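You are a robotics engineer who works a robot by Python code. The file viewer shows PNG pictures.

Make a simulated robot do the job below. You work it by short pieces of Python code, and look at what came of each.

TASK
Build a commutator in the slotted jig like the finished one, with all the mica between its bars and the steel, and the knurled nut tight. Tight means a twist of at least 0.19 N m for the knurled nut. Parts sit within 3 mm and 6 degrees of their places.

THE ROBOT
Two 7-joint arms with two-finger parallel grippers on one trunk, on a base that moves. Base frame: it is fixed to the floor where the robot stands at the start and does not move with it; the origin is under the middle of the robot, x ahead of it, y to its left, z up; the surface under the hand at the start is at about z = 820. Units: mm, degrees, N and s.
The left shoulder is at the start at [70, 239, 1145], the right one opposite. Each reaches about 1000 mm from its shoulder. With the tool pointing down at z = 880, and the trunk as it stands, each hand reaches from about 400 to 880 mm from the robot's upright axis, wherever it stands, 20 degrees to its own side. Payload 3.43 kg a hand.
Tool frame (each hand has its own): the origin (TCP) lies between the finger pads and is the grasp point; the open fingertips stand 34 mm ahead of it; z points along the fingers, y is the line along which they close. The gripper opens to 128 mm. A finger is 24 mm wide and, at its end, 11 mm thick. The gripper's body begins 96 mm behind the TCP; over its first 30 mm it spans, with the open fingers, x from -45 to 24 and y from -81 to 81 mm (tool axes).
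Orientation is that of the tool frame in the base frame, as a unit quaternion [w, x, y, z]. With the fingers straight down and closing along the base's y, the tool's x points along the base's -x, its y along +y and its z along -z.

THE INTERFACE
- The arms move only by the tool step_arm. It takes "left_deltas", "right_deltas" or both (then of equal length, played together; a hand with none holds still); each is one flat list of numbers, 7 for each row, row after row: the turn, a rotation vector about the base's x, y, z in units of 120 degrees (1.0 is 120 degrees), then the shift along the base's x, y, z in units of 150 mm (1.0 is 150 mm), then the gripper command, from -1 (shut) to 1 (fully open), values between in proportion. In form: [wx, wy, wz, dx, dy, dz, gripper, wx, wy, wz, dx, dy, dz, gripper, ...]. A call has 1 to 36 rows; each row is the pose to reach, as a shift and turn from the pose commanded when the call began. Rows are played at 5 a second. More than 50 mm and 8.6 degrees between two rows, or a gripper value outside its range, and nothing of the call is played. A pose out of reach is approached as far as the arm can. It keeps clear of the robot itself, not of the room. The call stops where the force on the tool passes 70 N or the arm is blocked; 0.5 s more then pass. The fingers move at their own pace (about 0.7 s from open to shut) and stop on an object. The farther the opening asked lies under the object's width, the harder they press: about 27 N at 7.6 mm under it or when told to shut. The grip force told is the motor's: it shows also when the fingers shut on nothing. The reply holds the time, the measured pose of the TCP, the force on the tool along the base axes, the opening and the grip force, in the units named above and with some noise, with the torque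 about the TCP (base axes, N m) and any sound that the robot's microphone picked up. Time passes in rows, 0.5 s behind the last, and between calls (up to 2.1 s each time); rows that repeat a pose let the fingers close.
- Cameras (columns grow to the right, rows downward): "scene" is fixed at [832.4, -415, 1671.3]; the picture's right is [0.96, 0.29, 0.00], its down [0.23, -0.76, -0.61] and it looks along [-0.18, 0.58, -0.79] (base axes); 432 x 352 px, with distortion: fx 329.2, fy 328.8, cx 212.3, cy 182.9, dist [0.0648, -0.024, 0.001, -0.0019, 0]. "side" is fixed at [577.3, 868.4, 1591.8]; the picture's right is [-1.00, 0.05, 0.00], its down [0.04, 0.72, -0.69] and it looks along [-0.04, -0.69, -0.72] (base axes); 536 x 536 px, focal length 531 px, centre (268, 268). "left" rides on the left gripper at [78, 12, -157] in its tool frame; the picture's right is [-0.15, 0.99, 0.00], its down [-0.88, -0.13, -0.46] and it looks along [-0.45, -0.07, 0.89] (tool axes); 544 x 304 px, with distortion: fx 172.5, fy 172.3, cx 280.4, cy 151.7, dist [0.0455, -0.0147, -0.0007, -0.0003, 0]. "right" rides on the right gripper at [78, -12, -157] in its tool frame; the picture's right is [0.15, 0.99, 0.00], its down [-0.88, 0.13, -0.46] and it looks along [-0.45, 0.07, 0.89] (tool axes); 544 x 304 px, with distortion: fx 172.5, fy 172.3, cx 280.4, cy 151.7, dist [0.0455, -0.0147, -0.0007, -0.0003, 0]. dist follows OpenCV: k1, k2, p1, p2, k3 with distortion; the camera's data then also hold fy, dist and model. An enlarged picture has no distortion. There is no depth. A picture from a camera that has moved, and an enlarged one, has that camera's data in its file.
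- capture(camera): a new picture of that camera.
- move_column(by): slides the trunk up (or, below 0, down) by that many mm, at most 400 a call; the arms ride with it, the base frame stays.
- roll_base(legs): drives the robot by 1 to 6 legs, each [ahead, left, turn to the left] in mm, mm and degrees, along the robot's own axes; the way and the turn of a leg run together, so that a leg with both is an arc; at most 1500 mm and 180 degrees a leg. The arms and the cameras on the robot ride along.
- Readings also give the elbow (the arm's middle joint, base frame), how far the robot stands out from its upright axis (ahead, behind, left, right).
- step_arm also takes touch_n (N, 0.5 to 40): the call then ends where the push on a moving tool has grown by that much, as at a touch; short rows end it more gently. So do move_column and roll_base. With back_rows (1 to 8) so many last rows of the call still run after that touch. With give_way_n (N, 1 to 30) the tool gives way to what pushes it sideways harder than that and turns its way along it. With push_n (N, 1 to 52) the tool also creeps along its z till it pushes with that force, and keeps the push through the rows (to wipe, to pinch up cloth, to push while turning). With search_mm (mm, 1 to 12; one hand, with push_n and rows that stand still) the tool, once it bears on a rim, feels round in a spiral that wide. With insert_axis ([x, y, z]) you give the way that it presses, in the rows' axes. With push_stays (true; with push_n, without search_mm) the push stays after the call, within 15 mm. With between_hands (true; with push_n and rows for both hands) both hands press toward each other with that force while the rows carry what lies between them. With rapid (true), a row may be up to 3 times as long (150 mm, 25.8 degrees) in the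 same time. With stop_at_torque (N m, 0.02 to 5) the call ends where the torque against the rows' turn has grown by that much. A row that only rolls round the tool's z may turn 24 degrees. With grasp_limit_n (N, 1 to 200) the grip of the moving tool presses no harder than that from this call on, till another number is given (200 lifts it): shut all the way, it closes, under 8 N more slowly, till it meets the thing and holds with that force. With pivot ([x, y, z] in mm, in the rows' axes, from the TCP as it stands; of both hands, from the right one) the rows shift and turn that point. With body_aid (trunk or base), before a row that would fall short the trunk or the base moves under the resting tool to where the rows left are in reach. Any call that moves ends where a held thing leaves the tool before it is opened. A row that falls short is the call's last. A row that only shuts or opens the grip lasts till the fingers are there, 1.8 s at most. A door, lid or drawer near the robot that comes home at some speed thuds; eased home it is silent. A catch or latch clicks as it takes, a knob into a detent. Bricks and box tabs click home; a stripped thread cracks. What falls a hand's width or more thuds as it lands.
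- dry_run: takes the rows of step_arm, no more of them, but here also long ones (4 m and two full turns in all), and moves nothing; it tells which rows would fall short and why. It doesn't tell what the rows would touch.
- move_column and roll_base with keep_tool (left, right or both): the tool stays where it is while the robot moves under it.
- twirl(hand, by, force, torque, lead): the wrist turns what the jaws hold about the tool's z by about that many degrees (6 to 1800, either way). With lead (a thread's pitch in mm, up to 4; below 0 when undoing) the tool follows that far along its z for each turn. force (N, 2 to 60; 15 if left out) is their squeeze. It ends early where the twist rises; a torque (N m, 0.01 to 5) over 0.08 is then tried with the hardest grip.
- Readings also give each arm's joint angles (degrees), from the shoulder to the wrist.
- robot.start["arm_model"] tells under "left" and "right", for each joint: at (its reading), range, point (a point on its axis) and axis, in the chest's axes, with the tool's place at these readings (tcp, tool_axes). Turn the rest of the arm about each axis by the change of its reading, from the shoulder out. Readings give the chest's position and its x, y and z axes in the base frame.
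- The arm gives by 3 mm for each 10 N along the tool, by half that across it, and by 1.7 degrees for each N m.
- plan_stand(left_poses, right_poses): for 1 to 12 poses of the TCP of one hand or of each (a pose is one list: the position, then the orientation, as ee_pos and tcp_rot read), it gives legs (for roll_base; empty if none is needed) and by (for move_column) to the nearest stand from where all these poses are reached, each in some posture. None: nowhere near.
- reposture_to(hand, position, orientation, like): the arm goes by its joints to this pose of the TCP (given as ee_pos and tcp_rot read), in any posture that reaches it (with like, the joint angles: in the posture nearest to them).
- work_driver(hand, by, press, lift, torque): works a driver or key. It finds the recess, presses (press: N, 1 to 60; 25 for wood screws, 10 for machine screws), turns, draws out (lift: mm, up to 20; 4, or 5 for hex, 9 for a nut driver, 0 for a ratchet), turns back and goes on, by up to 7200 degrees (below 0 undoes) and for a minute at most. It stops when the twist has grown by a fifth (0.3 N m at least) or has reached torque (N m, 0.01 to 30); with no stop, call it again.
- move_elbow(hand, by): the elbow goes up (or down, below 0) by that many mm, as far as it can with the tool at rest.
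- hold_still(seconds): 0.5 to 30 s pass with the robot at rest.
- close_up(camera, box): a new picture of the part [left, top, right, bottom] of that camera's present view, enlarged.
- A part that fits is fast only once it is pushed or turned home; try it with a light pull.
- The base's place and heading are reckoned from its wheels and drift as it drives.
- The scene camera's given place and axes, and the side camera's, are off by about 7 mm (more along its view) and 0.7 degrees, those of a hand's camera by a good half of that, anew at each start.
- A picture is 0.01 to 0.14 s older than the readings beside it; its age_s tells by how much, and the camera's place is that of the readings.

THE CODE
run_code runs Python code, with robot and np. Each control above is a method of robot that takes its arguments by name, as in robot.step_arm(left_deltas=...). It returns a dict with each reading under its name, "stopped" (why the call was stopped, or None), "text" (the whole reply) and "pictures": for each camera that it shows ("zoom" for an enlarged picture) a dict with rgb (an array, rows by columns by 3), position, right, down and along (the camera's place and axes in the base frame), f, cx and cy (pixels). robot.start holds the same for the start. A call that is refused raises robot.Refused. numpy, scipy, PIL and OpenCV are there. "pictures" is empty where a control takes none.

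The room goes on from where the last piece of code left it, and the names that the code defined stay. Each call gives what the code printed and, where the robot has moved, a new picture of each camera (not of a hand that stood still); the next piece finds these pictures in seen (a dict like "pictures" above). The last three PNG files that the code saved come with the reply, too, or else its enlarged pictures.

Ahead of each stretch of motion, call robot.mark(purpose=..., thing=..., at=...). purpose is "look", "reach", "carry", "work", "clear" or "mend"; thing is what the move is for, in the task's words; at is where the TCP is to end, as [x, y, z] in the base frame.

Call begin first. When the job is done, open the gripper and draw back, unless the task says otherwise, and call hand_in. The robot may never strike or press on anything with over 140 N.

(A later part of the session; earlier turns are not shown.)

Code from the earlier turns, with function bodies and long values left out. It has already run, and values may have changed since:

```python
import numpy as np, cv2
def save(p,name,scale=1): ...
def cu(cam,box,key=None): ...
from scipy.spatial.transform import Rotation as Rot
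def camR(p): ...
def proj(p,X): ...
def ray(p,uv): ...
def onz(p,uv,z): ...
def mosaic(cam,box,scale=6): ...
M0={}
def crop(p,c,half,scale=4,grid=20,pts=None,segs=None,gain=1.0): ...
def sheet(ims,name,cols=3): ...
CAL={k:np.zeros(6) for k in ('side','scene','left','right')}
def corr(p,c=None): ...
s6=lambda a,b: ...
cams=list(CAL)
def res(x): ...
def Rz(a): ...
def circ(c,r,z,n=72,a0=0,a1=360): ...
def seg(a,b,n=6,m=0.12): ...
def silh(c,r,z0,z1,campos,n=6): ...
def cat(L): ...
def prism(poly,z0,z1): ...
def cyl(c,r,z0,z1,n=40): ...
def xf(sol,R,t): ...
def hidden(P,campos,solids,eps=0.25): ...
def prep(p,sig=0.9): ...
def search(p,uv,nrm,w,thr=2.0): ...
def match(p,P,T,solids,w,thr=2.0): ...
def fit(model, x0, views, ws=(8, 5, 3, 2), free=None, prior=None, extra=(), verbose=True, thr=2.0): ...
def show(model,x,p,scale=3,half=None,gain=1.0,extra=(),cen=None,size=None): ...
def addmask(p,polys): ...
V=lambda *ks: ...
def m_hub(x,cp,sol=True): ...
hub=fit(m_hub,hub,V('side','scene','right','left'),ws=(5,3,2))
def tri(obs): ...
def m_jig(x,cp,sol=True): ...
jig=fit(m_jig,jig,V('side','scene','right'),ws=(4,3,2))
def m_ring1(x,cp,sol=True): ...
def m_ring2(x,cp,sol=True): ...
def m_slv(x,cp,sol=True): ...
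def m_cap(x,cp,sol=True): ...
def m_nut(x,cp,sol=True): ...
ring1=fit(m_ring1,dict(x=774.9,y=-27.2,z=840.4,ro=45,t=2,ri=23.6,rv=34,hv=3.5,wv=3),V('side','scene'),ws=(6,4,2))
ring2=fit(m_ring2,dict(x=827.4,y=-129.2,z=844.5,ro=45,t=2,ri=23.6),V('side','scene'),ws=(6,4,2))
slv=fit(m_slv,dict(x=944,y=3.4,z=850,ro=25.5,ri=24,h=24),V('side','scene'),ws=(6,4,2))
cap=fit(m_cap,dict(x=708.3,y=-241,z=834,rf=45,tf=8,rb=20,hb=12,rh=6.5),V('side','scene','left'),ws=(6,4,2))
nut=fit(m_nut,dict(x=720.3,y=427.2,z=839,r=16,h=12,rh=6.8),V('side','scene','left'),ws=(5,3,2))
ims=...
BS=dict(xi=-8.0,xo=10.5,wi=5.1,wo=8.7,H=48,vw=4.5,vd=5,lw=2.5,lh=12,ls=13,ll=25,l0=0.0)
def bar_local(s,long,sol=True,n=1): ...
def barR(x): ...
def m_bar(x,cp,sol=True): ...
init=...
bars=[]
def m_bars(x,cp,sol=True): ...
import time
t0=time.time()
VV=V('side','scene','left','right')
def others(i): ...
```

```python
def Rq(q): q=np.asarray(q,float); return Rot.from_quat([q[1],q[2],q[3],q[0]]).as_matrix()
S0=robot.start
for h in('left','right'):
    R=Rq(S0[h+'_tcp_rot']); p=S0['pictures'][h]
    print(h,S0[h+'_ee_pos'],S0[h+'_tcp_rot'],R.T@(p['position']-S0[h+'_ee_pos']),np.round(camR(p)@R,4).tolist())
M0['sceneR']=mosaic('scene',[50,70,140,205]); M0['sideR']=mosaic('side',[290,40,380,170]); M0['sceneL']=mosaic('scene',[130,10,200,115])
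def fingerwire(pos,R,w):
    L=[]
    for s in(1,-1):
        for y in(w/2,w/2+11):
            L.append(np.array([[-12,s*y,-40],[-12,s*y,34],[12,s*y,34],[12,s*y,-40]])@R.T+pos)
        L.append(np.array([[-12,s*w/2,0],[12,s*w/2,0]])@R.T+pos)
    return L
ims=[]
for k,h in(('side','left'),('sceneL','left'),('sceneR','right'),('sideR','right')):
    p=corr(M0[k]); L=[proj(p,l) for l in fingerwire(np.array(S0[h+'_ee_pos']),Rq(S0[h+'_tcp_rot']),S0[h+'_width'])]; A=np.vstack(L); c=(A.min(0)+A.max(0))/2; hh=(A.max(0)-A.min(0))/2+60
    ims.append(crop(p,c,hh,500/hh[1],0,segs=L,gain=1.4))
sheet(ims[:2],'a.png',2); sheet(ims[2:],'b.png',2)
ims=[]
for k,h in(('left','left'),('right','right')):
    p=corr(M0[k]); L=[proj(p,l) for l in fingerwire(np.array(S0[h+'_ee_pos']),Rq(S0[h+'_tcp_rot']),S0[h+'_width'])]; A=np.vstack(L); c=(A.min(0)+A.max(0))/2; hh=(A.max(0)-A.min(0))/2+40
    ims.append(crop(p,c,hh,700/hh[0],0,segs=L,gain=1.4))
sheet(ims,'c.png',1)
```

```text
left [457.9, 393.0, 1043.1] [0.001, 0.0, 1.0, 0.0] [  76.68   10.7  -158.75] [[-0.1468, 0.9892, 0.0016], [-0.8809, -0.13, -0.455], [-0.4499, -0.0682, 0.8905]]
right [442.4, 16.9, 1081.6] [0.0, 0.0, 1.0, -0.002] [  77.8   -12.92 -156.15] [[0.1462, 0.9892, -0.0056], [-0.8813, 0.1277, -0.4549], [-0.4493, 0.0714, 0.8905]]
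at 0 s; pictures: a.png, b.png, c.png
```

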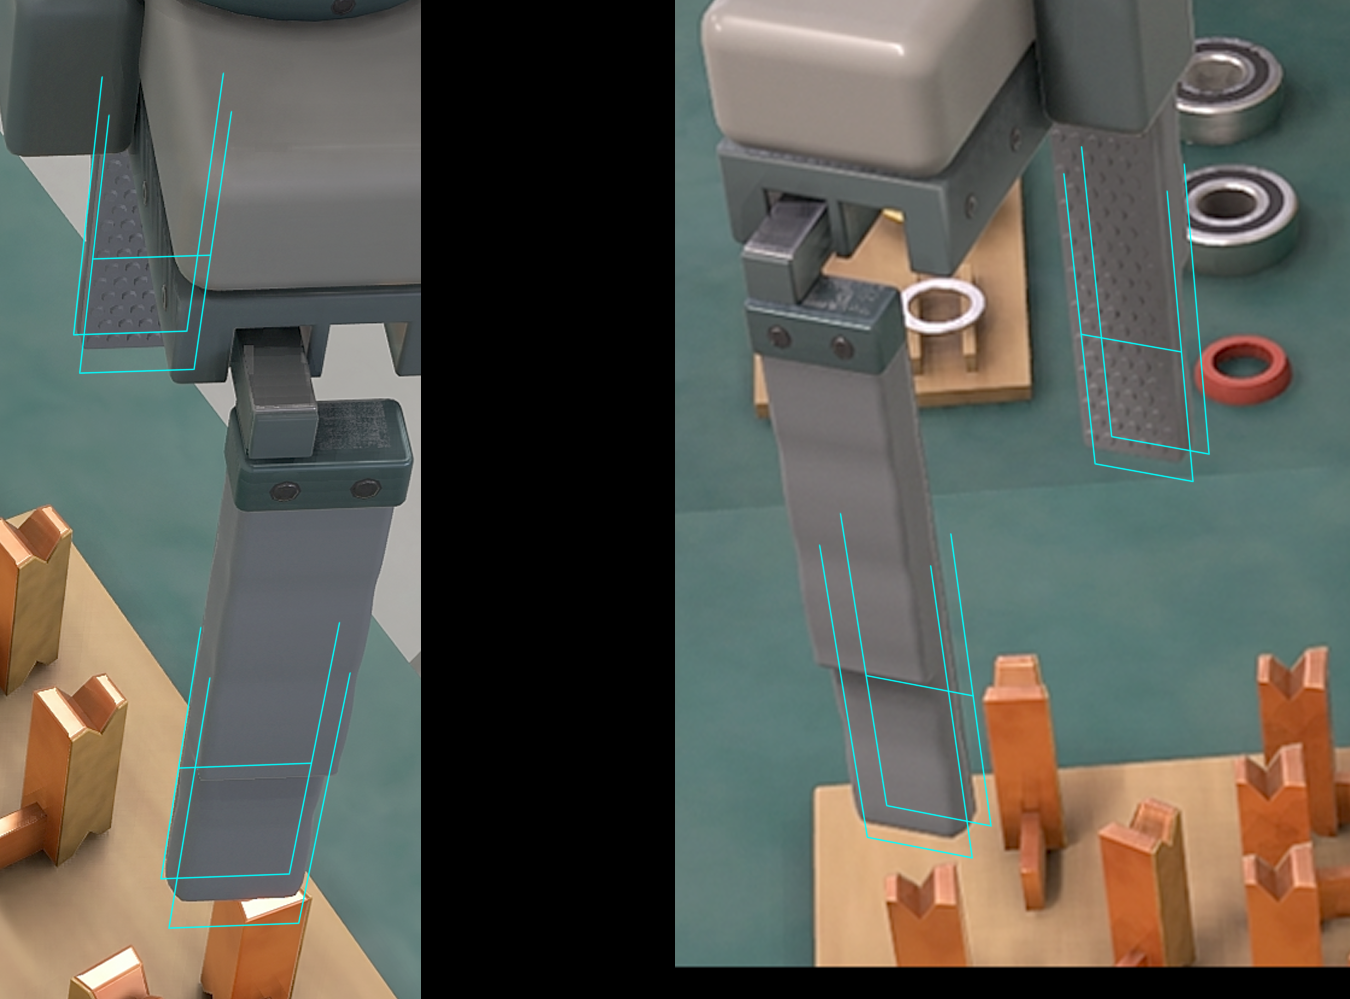

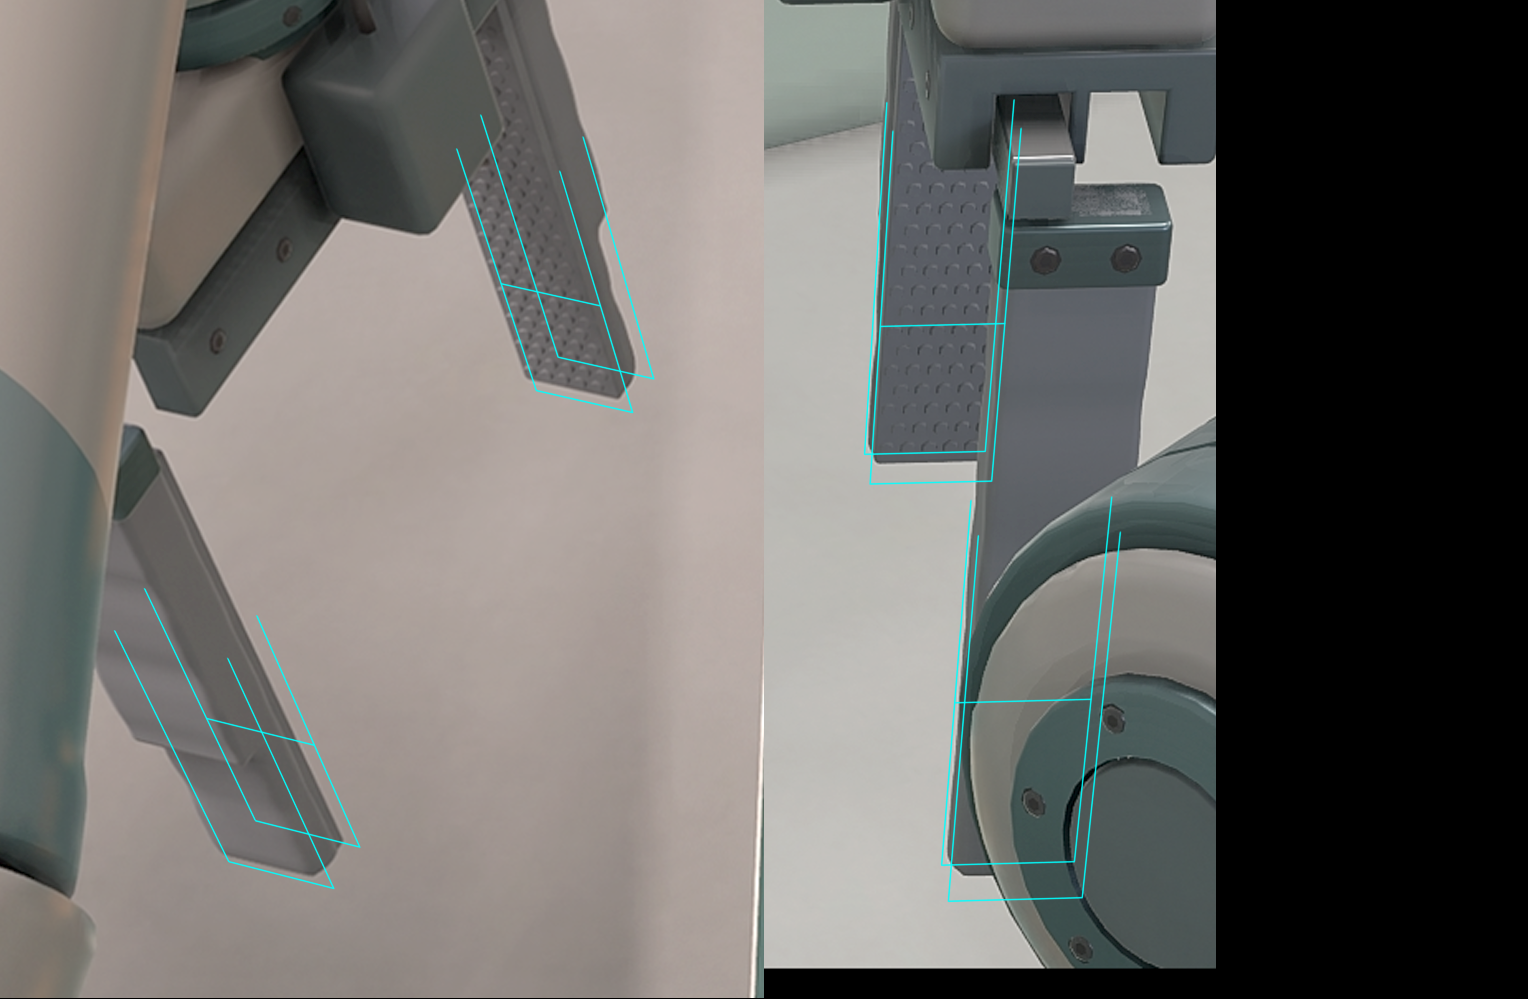

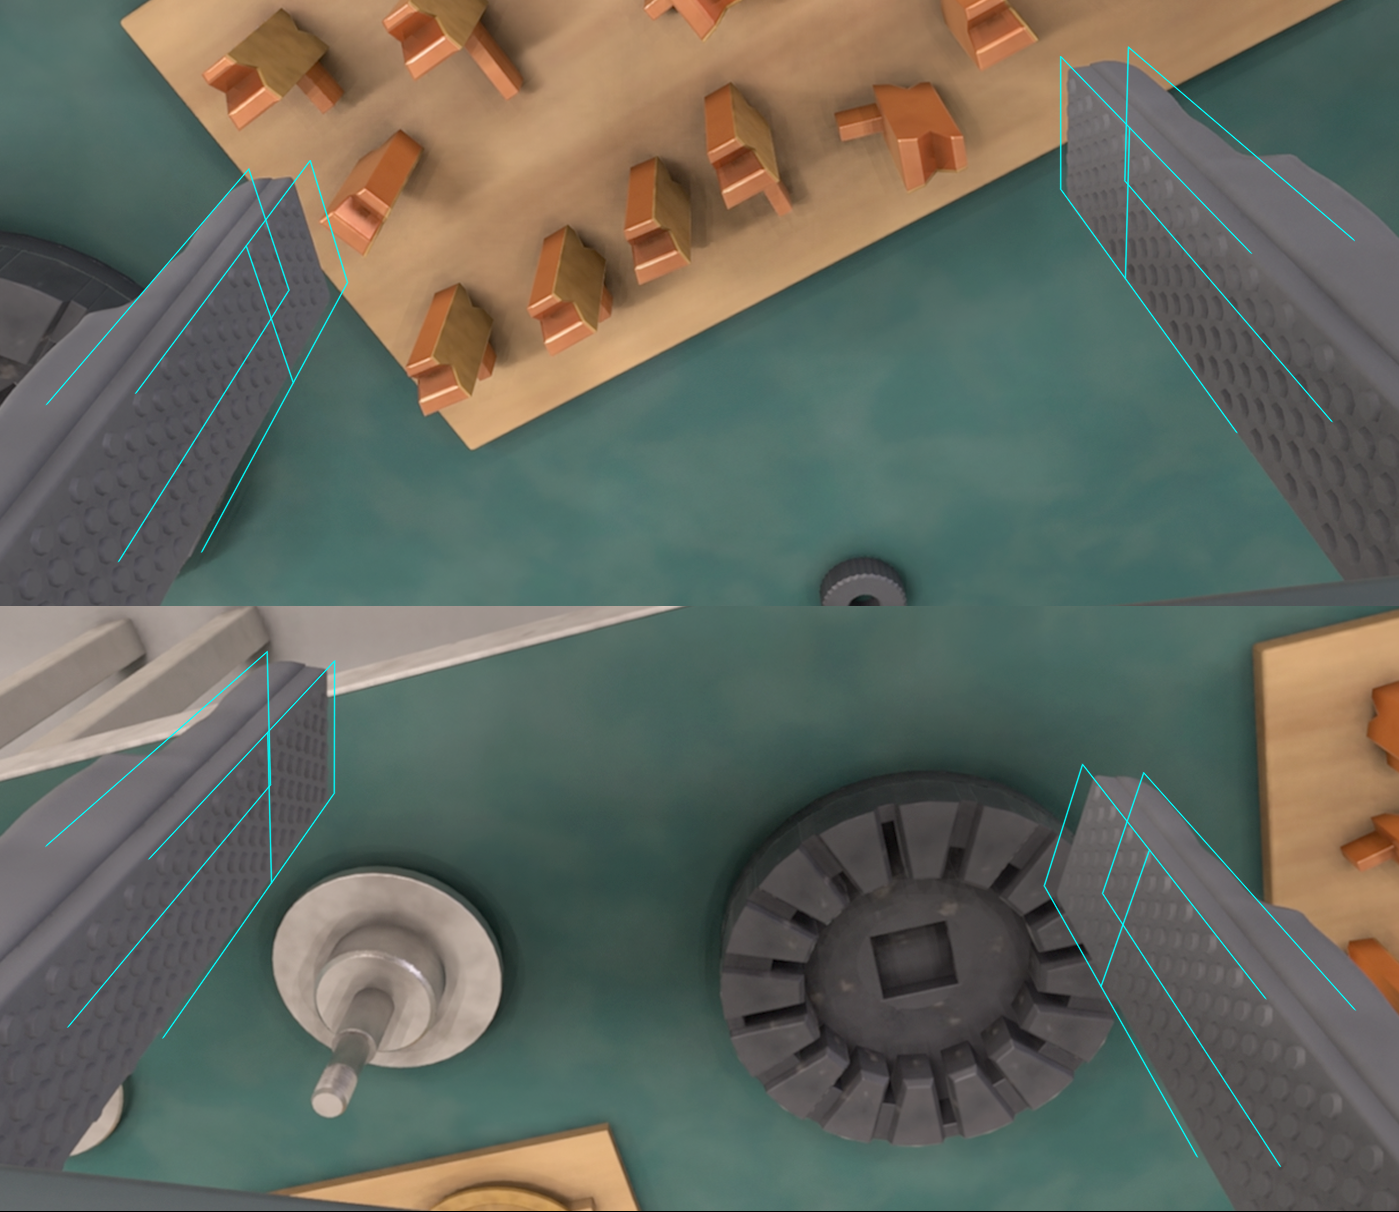

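```python
for i in range(3):
    r=robot.capture(camera='left'); p=r['pictures']['left']; print(r['text'][:200],p['position'],p['along'],p['age_s'],[k for k in r.keys()])
def Rdown(yaw,tilt=0,tdir=None):
    R=Rz(yaw)@np.diag([-1.,1,-1])
    if tilt:
        a=np.radians(yaw if tdir is None else tdir); R=Rot.from_rotvec(np.radians(tilt)*np.array([np.sin(a),-np.cos(a),0])).as_matrix()@R
    return R
def toq(R): q=Rot.from_matrix(R).as_quat(); return [q[3],q[0],q[1],q[2]]
CMD={h:[np.array(S0[h+'_ee_pos'],float),Rdown(0),1.0] for h in('left','right')}
def rows_of(h,poses):
    p0,R0,_=CMD[h]; o=[]
    for p,R,g in poses:
        o+=list(np.degrees(Rot.from_matrix(R@R0.T).as_rotvec())/120)+list((np.asarray(p)-p0)/150)+[g]
    return [float(v) for v in o]
def dry(h,poses): return robot.dry_run(**{h+'_deltas':rows_of(h,poses)})['text']
print(Rdown(0,30)[:,2])
for t in(25,30,35,40,45):
    R=Rdown(16,t); print('sleeve',t,dry('right',[(np.array([944,4,900])-22*R[:,2],R,0),(np.array([944,4,840])-22*R[:,2],R,0)]))
for t in(0,8,15):
    R=Rdown(22.7,t); print('ring2',t,dry('right',[(np.array([827,-129,900])-30*R[:,2],R,0),(np.array([827,-129,840])-30*R[:,2],R,0)]))
R=Rdown(22.7); print('ring1',dry('right',[(np.array([775,-28,940]),R,0),(np.array([775,-28,865]),R,0)]))
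```

```text
taken [ 380.9  403.7 1201.7] [ 0.45 -0.07 -0.89] 0.029 ['stopped', 'text', 'taken', 'pictures']
taken [ 380.9  403.7 1201.7] [ 0.45 -0.07 -0.89] 0.029 ['stopped', 'text', 'taken', 'pictures']
taken [ 380.9  403.7 1201.7] [ 0.45 -0.07 -0.89] 0.029 ['stopped', 'text', 'taken', 'pictures']
[ 0.5   0.   -0.87]
sleeve 25 right hand would fall short: row 1, 2 (row 1: joint 7 at its end (1 is at the shoulder); short by 37.0 mm and 2.0 degrees; no clear posture reaches the last pose from here; it does with the base 100.0 mm ahead and 0.0 to the left; with body_aid the robot looks for a place from which the rows are in reach)
sleeve 30 right hand would fall short: row 1, 2 (row 1: joint 7 at its end (1 is at the shoulder); short by 11.0 mm and 1.0 degrees; no clear posture reaches the last pose from here; it does with the base 100.0 mm ahead and 0.0 to the left; it does with the tool turned by [8.0, -29.0, 0.0] degrees about the base axes; with body_aid the robot looks for a place from which the rows are in reach)
sleeve 35 every row is in reach
sleeve 40 every row is in reach
sleeve 45 every row is in reach
ring2 0 right hand would fall short: row 1, 2 (row 1: joint 7 at its end (1 is at the shoulder); short by 19.0 mm and 1.0 degrees; another posture of the arm reaches the last pose; with body_aid the robot looks for a place from which the rows are in reach)
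ring2 8 every row is in reach
ring2 15 every row is in reach
ring1 every row is in reach
at 0 s; pictures: scene, side
```

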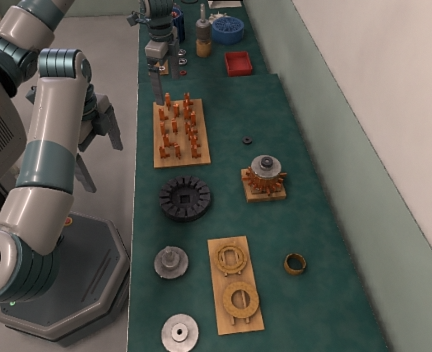

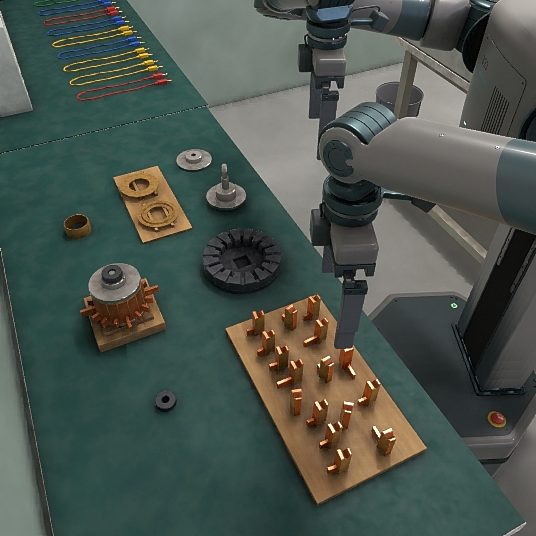

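```python
from scipy.sparse import lil_matrix
def m_board(x,cp,sol=True):
    R=Rz(x['a']); O=np.array([x['x'],x['y'],x['z']]); C=[O+R@[sx*x['w']/2,sy*x['l']/2,0] for sx,sy in((1,1),(-1,1),(-1,-1),(1,-1))]
    return (*cat([seg(C[i],C[(i+1)%4],16,0.05) for i in range(4)]),[])
def m_fin(x,cp,sol=True):
    c=(x['x'],x['y']); z=x['z']
    L=[circ(c,x['rf']-0.8,z),circ(c,x['rf'],z-x['tf']),circ(c,x['rb'],z,48),circ(c,x['rb']-1,z+x['hb'],48),circ(c,16,z+x['hb']+x['hn'],48),circ(c,6.9,z+x['hb']+x['hn'],24)]
    S=[cyl(c,x['rf'],z-x['tf'],z),cyl(c,x['rb'],z,z+x['hb']),cyl(c,16.5,z,z+x['hb']+x['hn'])] if sol else []
    P,T=cat(L); Ps=[P];Ts=[T]
    for k in range(16):
        a=x['a']+22.5*k; q=Rz(a)@[x['rv'],0,0]
        o=m_bar(dict(x=c[0]+q[0],y=c[1]+q[1],z=z-x['db'],a=a,long=k%4==0),cp,sol); Ps.append(o[0]);Ts.append(o[1]); S+=o[2]
    return np.vstack(Ps),np.vstack(Ts),S
fin=dict(x=810.2,y=246.6,z=924,rf=43.8,tf=8,rb=20,hb=12,hn=12,a=22.7,rv=34,db=58)
sheet([show(m_fin,fin,p,size=750) for p in V('side','scene')],'a.png',2)
pl=M0['left']; pr=M0['right']
sheet([crop(pl,(1780,800),(130,130),2.6,50,gain=1.5),crop(pl,(950,900),(130,130),2.6,50,gain=1.5),crop(pr,(240,400),(130,130),2.6,50,gain=1.5),crop(pr,(1070,490),(130,130),2.6,50,gain=1.5)],'b.png',2)
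sheet([crop(pr,(2000,640),(200,150),3,50,gain=1.5)],'c.png',1)
```

```text
at 0 s; pictures: a.png, b.png, c.png
```

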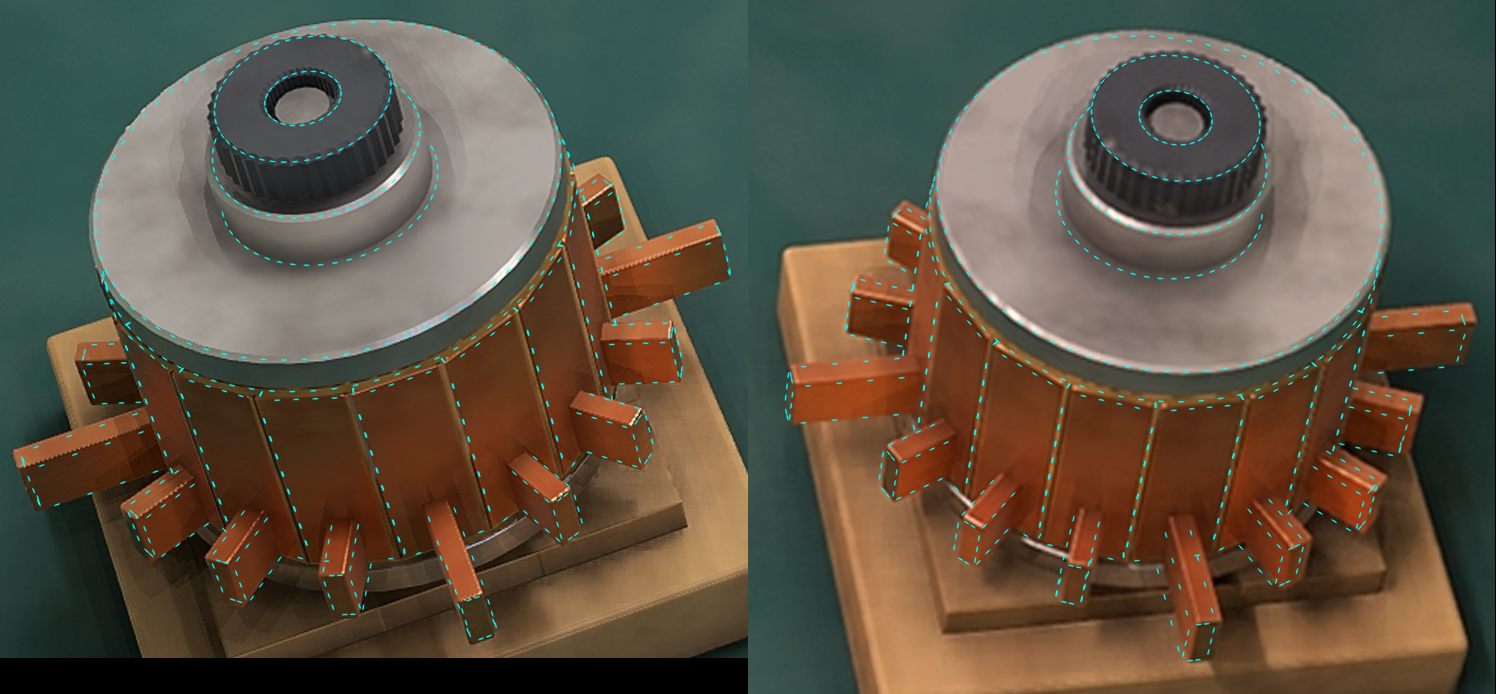

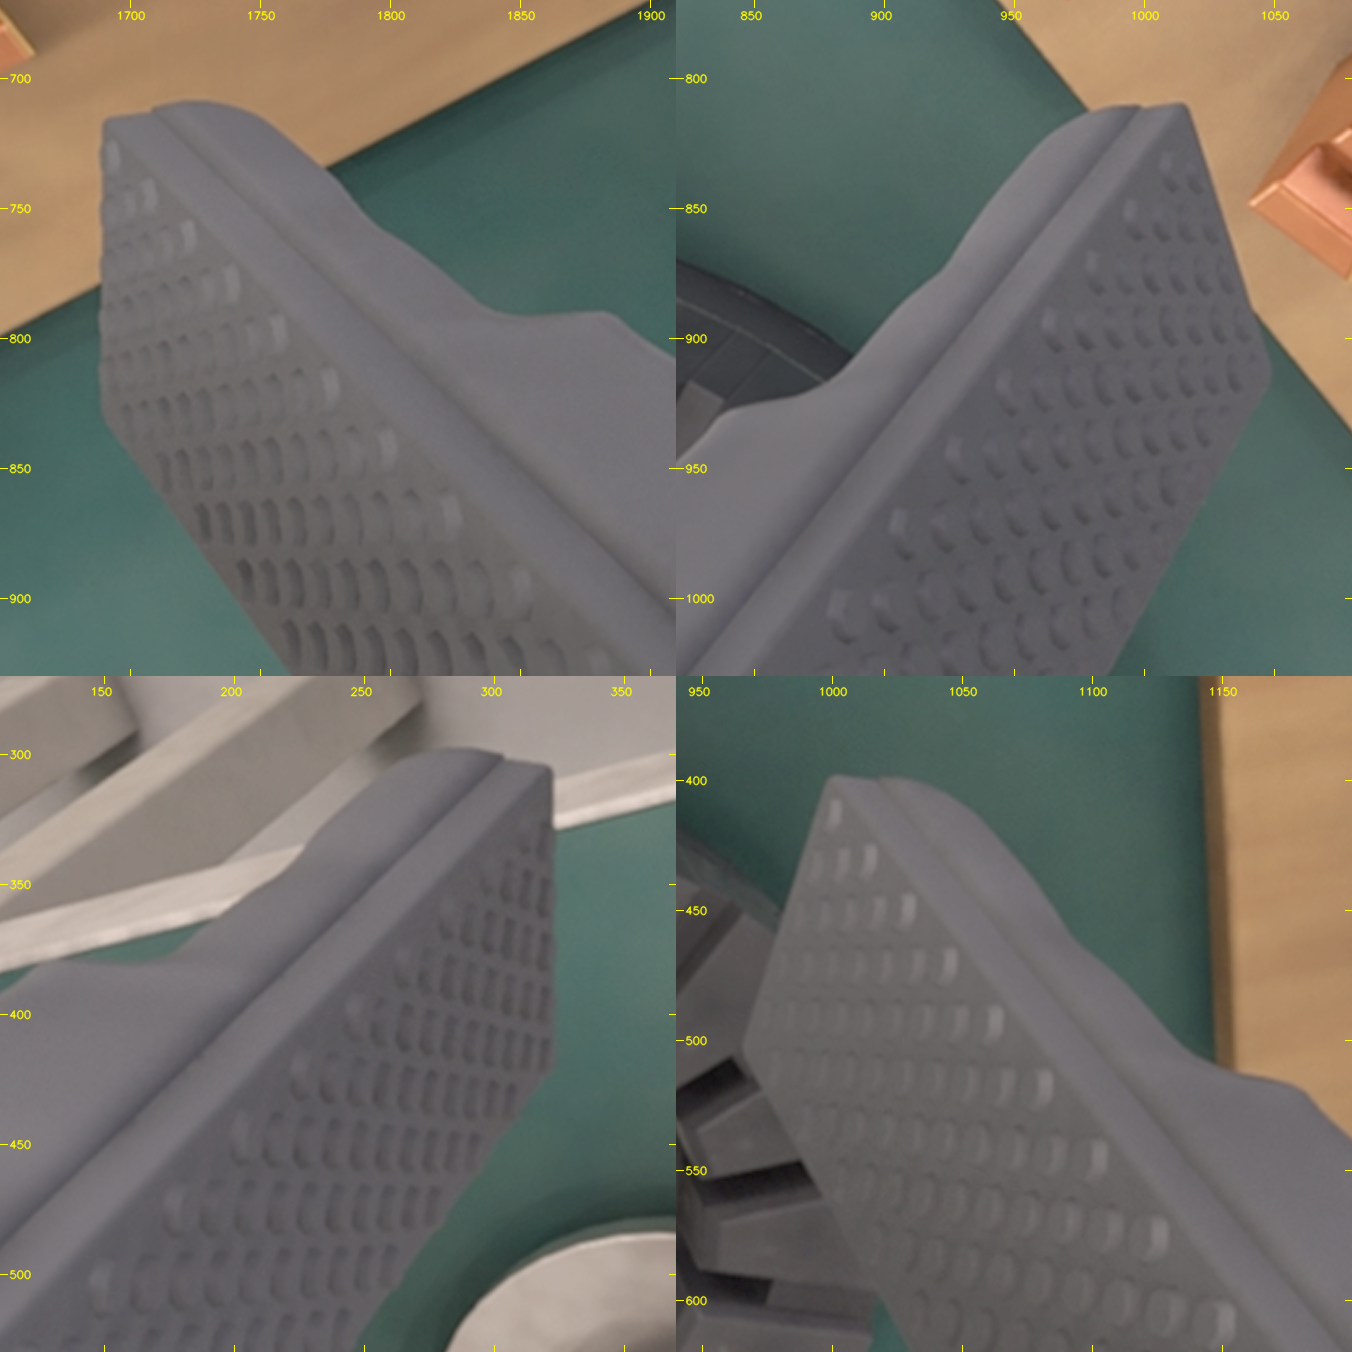

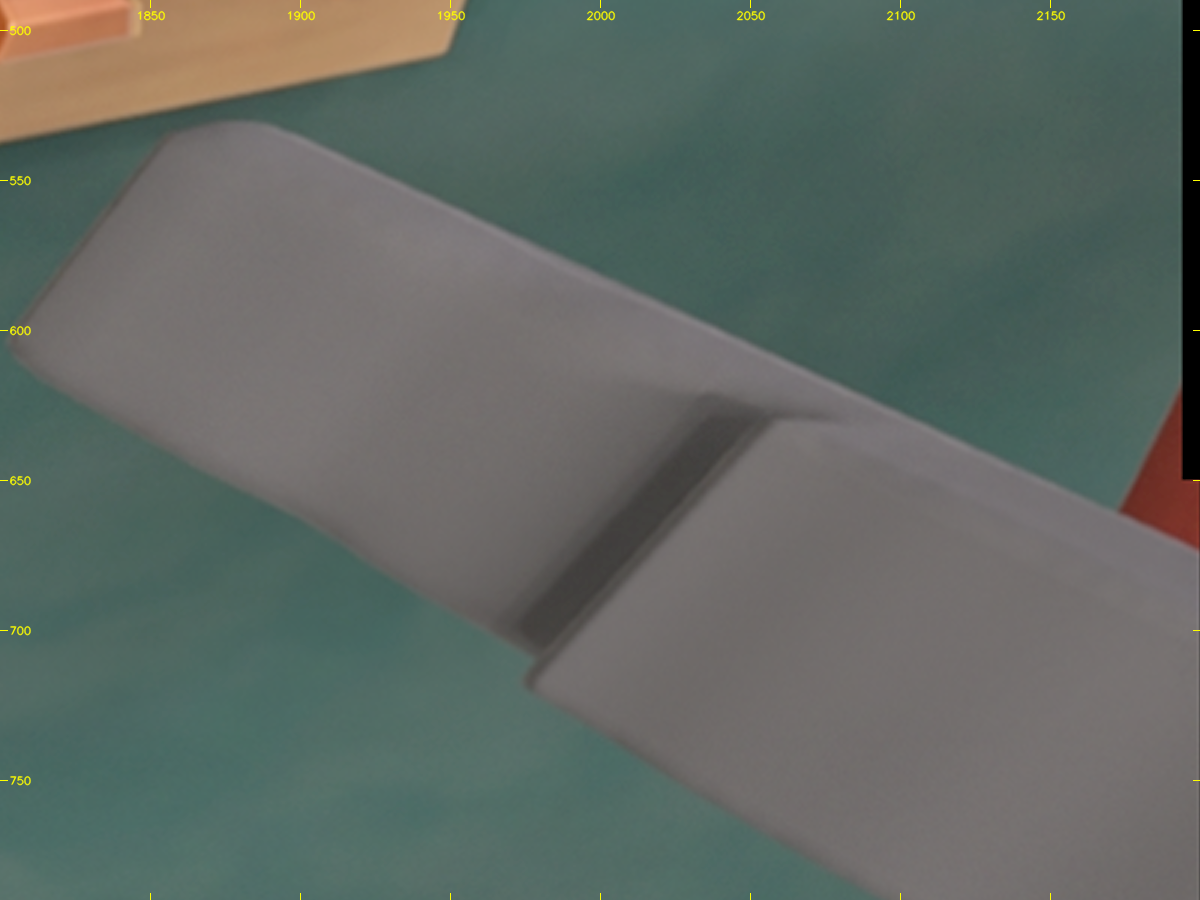

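```python
# ---- general bundle fit -------------------------------------------------
G={}; PRI={}   # values; priors: key -> (mean, sigma)
def setp(k,v,s=None,m=None):
    G[k]=float(v)
    if s is not None: PRI[k]=(float(v if m is None else m),float(s))
OBJ={}
def addobj(name,model,x,fixed=(),shared=None,sig=None):
    km={}
    for k,v in x.items():
        if k in fixed: continue
        kk=(shared or {}).get(k,name+'.'+k); km[k]=kk
        if kk not in G: setp(kk,v,(sig or {}).get(k,5.))
    OBJ[name]=dict(model=model,x=dict(x),km=km)
def ox(name,g=None):
    g=G if g is None else g; o=OBJ[name]; x=dict(o['x']); x.update({k:g[kk] for k,kk in o['km'].items()}); return x
for i,k in enumerate(cams):
    s=1 if k in('side','scene') else 0.55
    for j in range(3): setp(f'{k}.r{j}',np.degrees(CAL[k][j]),0.5*s,0); setp(f'{k}.t{j}',CAL[k][3+j],[4,4,6][j]*s,0)
NOM={}
for h,sg in(('left',1),('right',-1)):
    a=np.array([-0.4505,-0.068*sg,0.8902]); r_=np.array([-0.1465*sg,0.9892,0]); d=np.cross(a,r_)
    NOM[h]=(np.array([78.,12*sg,-157]),camR(dict(right=r_,down=d,along=a)))
ST={}  # states of a hand: id -> nominal pose
def addstate(sid,h,rd,pic=None,sp=0.6,sr=0.1):
    p=np.array(rd[h+'_ee_pos'],float); R=Rq(rd[h+'_tcp_rot'])
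    if pic is not None:
        R2=camR(pic).T@NOM[h][1]; p2=pic['position']-R2@NOM[h][0]
        R=Rot.from_matrix([R,R2]).mean().as_matrix(); p=(p+p2)/2
    ST[sid]=dict(h=h,p=p,R=R,w=rd[h+'_width'])
    for j in range(3): setp(f'{sid}.t{j}',0,sp); setp(f'{sid}.r{j}',0,sr)
def stpose(sid,g=None):
    g=G if g is None else g; s=ST[sid]
    return s['p']+[g[f'{sid}.t{j}'] for j in range(3)],Rot.from_rotvec(np.radians([g[f'{sid}.r{j}'] for j in range(3)])).as_matrix()@s['R']
def skeys(n): return [f'{n}.{a}{j}' for a in 'rt' for j in range(3)]
def vkeys(p): return skeys(p['cam'])+(skeys(p['sid']) if 'sid' in p else [])
def cv(p,g=None):
    g=G if g is None else g; q=dict(p)
    if 'sid' in p:
        t,R=stpose(p['sid'],g); n=NOM[p['cam']]; q['position']=t+R@n[0]; q['right'],q['down'],q['along']=n[1]@R.T
    c=np.array([g[k] for k in skeys(p['cam'])]); c[:3]=np.radians(c[:3]); return corr(q,c)
def toolframe(x):
    s=ST[x['sid']]; return s['p']+[x['t0'],x['t1'],x['t2']],Rot.from_rotvec(np.radians([x['r0'],x['r1'],x['r2']])).as_matrix()@s['R']
def m_fing(x,cp,sol=True):
    t,R=toolframe(x); w=x['w']/2+x['po']; L=[];S=[]; tz=x['tz']; pw=x['pw']; sl=x['sl']
    for s in(1,-1):
        vis=True
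        if cp is not None: vis=s*((cp-t)@R)[1]<w   # pad face turned to the camera
        X=lambda z: pw+sl*(tz-z)
        Ls=[seg([-pw+1,s*w,tz],[pw-1,s*w,tz],10,0.05),seg([-X(tz-2),s*w,tz-2],[-X(-30),s*w,-30],16,0.02),seg([X(tz-2),s*w,tz-2],[X(-30),s*w,-30],16,0.02),seg([pw,s*(w+0.6),tz],[pw,s*(w+2.6),tz],3,0.1)]
        L+=Ls
        if sol:
            S.append(xf(prism([(-11.5,s*(w+.1)),(11.5,s*(w+.1)),(11.5,s*(w+10.5)),(-11.5,s*(w+10.5))],-96,tz-0.5),R,t))
            S.append(xf(prism([(-13,s*(w+3)),(13,s*(w+3)),(13,s*(w+16)),(-13,s*(w+16))],-96,-7),R,t))
    if sol:
        S.append(xf(prism([(-24,-66),(24,-66),(24,66),(-24,66)],-170,-96),R,t)); S.append(xf(prism([(-46,-25),(-20,-25),(-20,25),(-46,25)],-170,-110),R,t)); S.append(xf(cyl((0,0),45,-330,-175,12),R,t))
    P,T=cat(L); return P@R.T+t,T@R.T,S
def stx(sid): return dict(sid=sid,**{k.split('.')[1]:0. for k in skeys(sid)}),{k.split('.')[1]:k for k in skeys(sid)}
def addfing(sid):
    x,sh=stx(sid); x.update(w=ST[sid]['w'],po=0.6,tz=32.5,pw=11.,sl=0.01); sh.update({k:'fing.'+k for k in('po','tz','pw','sl')})
    addobj('F'+sid,m_fing,x,fixed=('sid',),shared=sh,sig=dict(w=0.2,po=1,tz=2,pw=1,sl=0.05))
def ba(items,ws=(3,2),free=None,iters=3,verbose=True,thr=2.0,scale=0.6,keep=None):
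    # items: list of (view, [objects to match], [objects that only hide]); keep: frozen matches to add
    for w in ws:
        ms=[]
        for p,obs,occ in items:
            q=cv(p); out={n:OBJ[n]['model'](ox(n),q['position'],True) for n in list(obs)+list(occ)}
            UV={n:proj(q,o[0]) for n,o in out.items()}
            for n in obs:
                P,T,_=out[n]; lo,hi=UV[n].min(0),UV[n].max(0); S=[]
                H,W=p['rgb'].shape[:2]
                if hi[0]<0 or hi[1]<0 or lo[0]>W or lo[1]>H: continue
                for m,o in out.items():
                    if m==n or m[0]=='F' or (np.all(UV[m].max(0)>lo-10) and np.all(UV[m].min(0)<hi+10)): S+=list(o[2])
                qq=q
                if n[0]=='F' and 'mask' in q: qq={k:v for k,v in q.items() if k!='mask'}
                a,nr,ok=match(qq,P,T,S,w,thr)
                if ok.sum()>3: ms.append((p,n,a[ok],nr[ok],ok))
        allm=ms+list(keep or [])
        keys=sorted({k for p,n,*_ in allm for k in vkeys(p)+list(OBJ[n]['km'].values())})
        if free is not None: keys=[k for k in keys if free(k)]
        ix={k:i for i,k in enumerate(keys)}
        for it in range(iters):
            A=np.zeros((len(keys),)*2); b=np.zeros(len(keys)); rs=[]; cc={}
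            for p,n,a,nr,ok in allm:
                if id(p) not in cc: cc[id(p)]=(cv(p),{k:cv(p,{**G,k:G[k]+1e-3}) for k in vkeys(p) if k in ix})
                q,dq=cc[id(p)]; md=OBJ[n]['model']; x=ox(n); P=md(x,q['position'],False)[0][ok]
                f=lambda q,P:((proj(q,P)-a)*nr).sum(1); r=f(q,P); J={}
                for k,q2 in dq.items(): J[k]=(f(q2,P)-r)/1e-3
                for k,kk in OBJ[n]['km'].items():
                    if kk in ix: J[kk]=J.get(kk,0)+(f(q,md({**x,k:x[k]+1e-3},q['position'],False)[0][ok])-r)/1e-3
                rs.append(r)
                if not J: continue
                c=max(scale,w/3); wt=1/(1+(r/c)**2)/(1+len(r)/60.)/0.8**2
                I=[ix[k] for k in J]; Jm=np.array(list(J.values())).T
                A[np.ix_(I,I)]+=Jm.T@(Jm*wt[:,None]); b[I]-=Jm.T@(r*wt)
            for k,i in ix.items():
                m,s=PRI.get(k,(G[k],10.)); A[i,i]+=1/s**2; b[i]-=(G[k]-m)/s**2
            d=np.linalg.solve(A,b)
            for k,i in ix.items(): G[k]+=d[i]
    ba.sd=dict(zip(keys,np.sqrt(np.diag(np.linalg.inv(A)))))
    ba.info={(p['cam'],n):(len(r),round(float(np.median(np.abs(r))),2)) for (p,n,*_),r in zip(allm,rs)}
    if verbose: print('med',round(float(np.median(np.abs(np.concatenate(rs)))),3),'n',sum(map(len,rs)))
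    return ms
def pr_(name,keys=None): print(name,{k:round(v,2) for k,v in ox(name).items() if not isinstance(v,str) and (keys is None or k in keys)})
def prc():
    for k in cams: print(k,np.array([G[q] for q in skeys(k)]),np.array([getattr(ba,'sd',{}).get(q,0) for q in skeys(k)]))
def showo(names,p,size=700,gain=1.0,occ=(),cen=None,half=None):
    q=cv(p); names=[names] if isinstance(names,str) else names
    def m(x,cp,sol):
        o=[OBJ[n]['model'](ox(n),cp,True) for n in names]; return np.vstack([a[0] for a in o]),np.vstack([a[1] for a in o]),sum([list(a[2]) for a in o],[])+sum([list(OBJ[n]['model'](ox(n),cp,True)[2]) for n in occ],[])
    return show(m,{},q,size=size,gain=gain,cen=cen,half=half)
addstate('L0','left',S0,S0['pictures']['left']); addstate('R0','right',S0,S0['pictures']['right'])
M0['left']['sid']='L0'; M0['right']['sid']='R0'
for p in M0.values(): prep(p)
addfing('L0'); addfing('R0')
addobj('hub',m_hub,hub); addobj('jig',m_jig,jig); addobj('ring1',m_ring1,ring1); addobj('ring2',m_ring2,ring2); addobj('slv',m_slv,slv); addobj('cap',m_cap,cap); addobj('nut',m_nut,dict(nut,r=16.7,h=12,rh=6.9))
addobj('fin',m_fin,dict(fin,z=925,db=59))
addobj('bb',m_board,dict(x=474.3,y=407.6,z=836,a=22.7,w=187,l=336.5)); addobj('mb',m_board,dict(x=798.2,y=-82.5,z=831.2,a=22.7,w=109,l=248.5))
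for i,b in enumerate(bars):
    addobj(f'b{i}',m_bar,{**b,**BS},fixed=('long',),shared={**{k:'bs.'+k for k in BS},'z':'bars.z'},sig={k:0.5 for k in BS})
PRI['bs.l0']=(0,0.01)
BARS=[f'b{i}' for i in range(16)]
ALL=['hub','jig','ring1','ring2','slv','cap','nut','fin','bb','mb']+BARS
t0=time.time()
items0=[(M0['side'],ALL,[]),(M0['scene'],ALL,[]),(M0['left'],[n for n in ALL if n not in('fin','mb','slv','ring1','ring2')],[]),(M0['right'],['hub','jig','bb']+BARS,[])]
ms0=ba(items0,ws=(4,2.5),iters=2); print(time.time()-t0); prc()
for n in ALL[:11]: pr_(n)
sheet([showo('FL0',M0['left'],1400,1.5),showo('FR0',M0['right'],1400,1.5)],'a.png',1)
```

```text
med 0.412 n 10925
20.853976726531982
side [-0.15 -0.02 -0.29 -2.8  -3.53 -3.45] [0.02 0.08 0.08 1.49 1.06 1.99]
scene [-0.07  0.36  0.84  7.11 -2.94  7.41] [0.02 0.07 0.09 1.71 1.1  2.2 ]
left [ 0.26 -0.2  -0.14 -1.66 -0.08  0.83] [0.1  0.1  0.13 1.05 1.06 1.35]
right [-0.01 -0.18  0.06  1.58  0.68  1.3 ] [0.1  0.1  0.13 1.12 1.11 1.4 ]
hub {'x': np.float64(625.75), 'y': np.float64(-82.33), 'z': np.float64(841.91), 'rf': np.float64(44.94), 'tf': np.float64(6.05), 'rb': np.float64(22.72), 'hb': np.float64(21.96), 'r1': np.float64(7.91), 'h1': np.float64(49.88), 'r2': np.float64(5.85), 'h2': np.float64(82.38)}
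jig {'x': np.float64(592.54), 'y': np.float64(123.37), 'z': np.float64(835.65), 'h': np.float64(20.01), 'a': np.float64(22.68), 'sq': np.float64(30.21), 'ro': np.float64(77.18), 'ri': np.float64(45.5), 'w': np.float64(5.67), 'ch': np.float64(1.6), 'cz': np.float64(2.88), 'rs': np.float64(58.41), 'rl': np.float64(70.37)}
ring1 {'x': np.float64(773.72), 'y': np.float64(-26.9), 'z': np.float64(841.64), 'ro': np.float64(44.14), 't': np.float64(1.87), 'ri': np.float64(23.52), 'rv': np.float64(33.95), 'hv': np.float64(3.06), 'wv': np.float64(2.59)}
ring2 {'x': np.float64(825.65), 'y': np.float64(-127.53), 'z': np.float64(844.59), 'ro': np.float64(44.15), 't': np.float64(1.85), 'ri': np.float64(23.48)}
slv {'x': np.float64(942.02), 'y': np.float64(4.17), 'z': np.float64(850.47), 'ro': np.float64(25.03), 'ri': np.float64(23.41), 'h': np.float64(25.68)}
cap {'x': np.float64(706.6), 'y': np.float64(-238.99), 'z': np.float64(833.89), 'rf': np.float64(43.25), 'tf': np.float64(8.38), 'rb': np.float64(19.69), 'hb': np.float64(11.94), 'rh': np.float64(6.14)}
nut {'x': np.float64(720.34), 'y': np.float64(426.39), 'z': np.float64(836.61), 'r': np.float64(16.81), 'h': np.float64(10.47), 'rh': np.float64(6.51)}
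fin {'x': np.float64(809.87), 'y': np.float64(246.29), 'z': np.float64(924.55), 'rf': np.float64(43.81), 'tf': np.float64(7.5), 'rb': np.float64(19.9), 'hb': np.float64(12.36), 'hn': np.float64(11.41), 'a': np.float64(22.64), 'rv': np.float64(34.07), 'db': np.float64(58.16)}
bb {'x': np.float64(474.13), 'y': np.float64(406.61), 'z': np.float64(835.03), 'a': np.float64(22.71), 'w': np.float64(188.17), 'l': np.float64(335.98)}
mb {'x': np.float64(796.58), 'y': np.float64(-81.89), 'z': np.float64(831.57), 'a': np.float64(22.7), 'w': np.float64(109.16), 'l': np.float64(248.13)}
b0 {'x': np.float64(564.89), 'y': np.float64(297.3), 'z': np.float64(835.75), 'a': np.float64(16.14), 'long': 0, 'xi': np.float64(-7.77), 'xo': np.float64(10.0), 'wi': np.float64(4.85), 'wo': np.float64(8.43), 'H': np.float64(49.06), 'vw': np.float64(4.65), 'vd': np.float64(5.42), 'lw': np.float64(2.36), 'lh': np.float64(13.31), 'ls': np.float64(13.43), 'll': np.float64(25.27), 'l0': np.float64(-0.0)}
at 0 s; pictures: a.png
```

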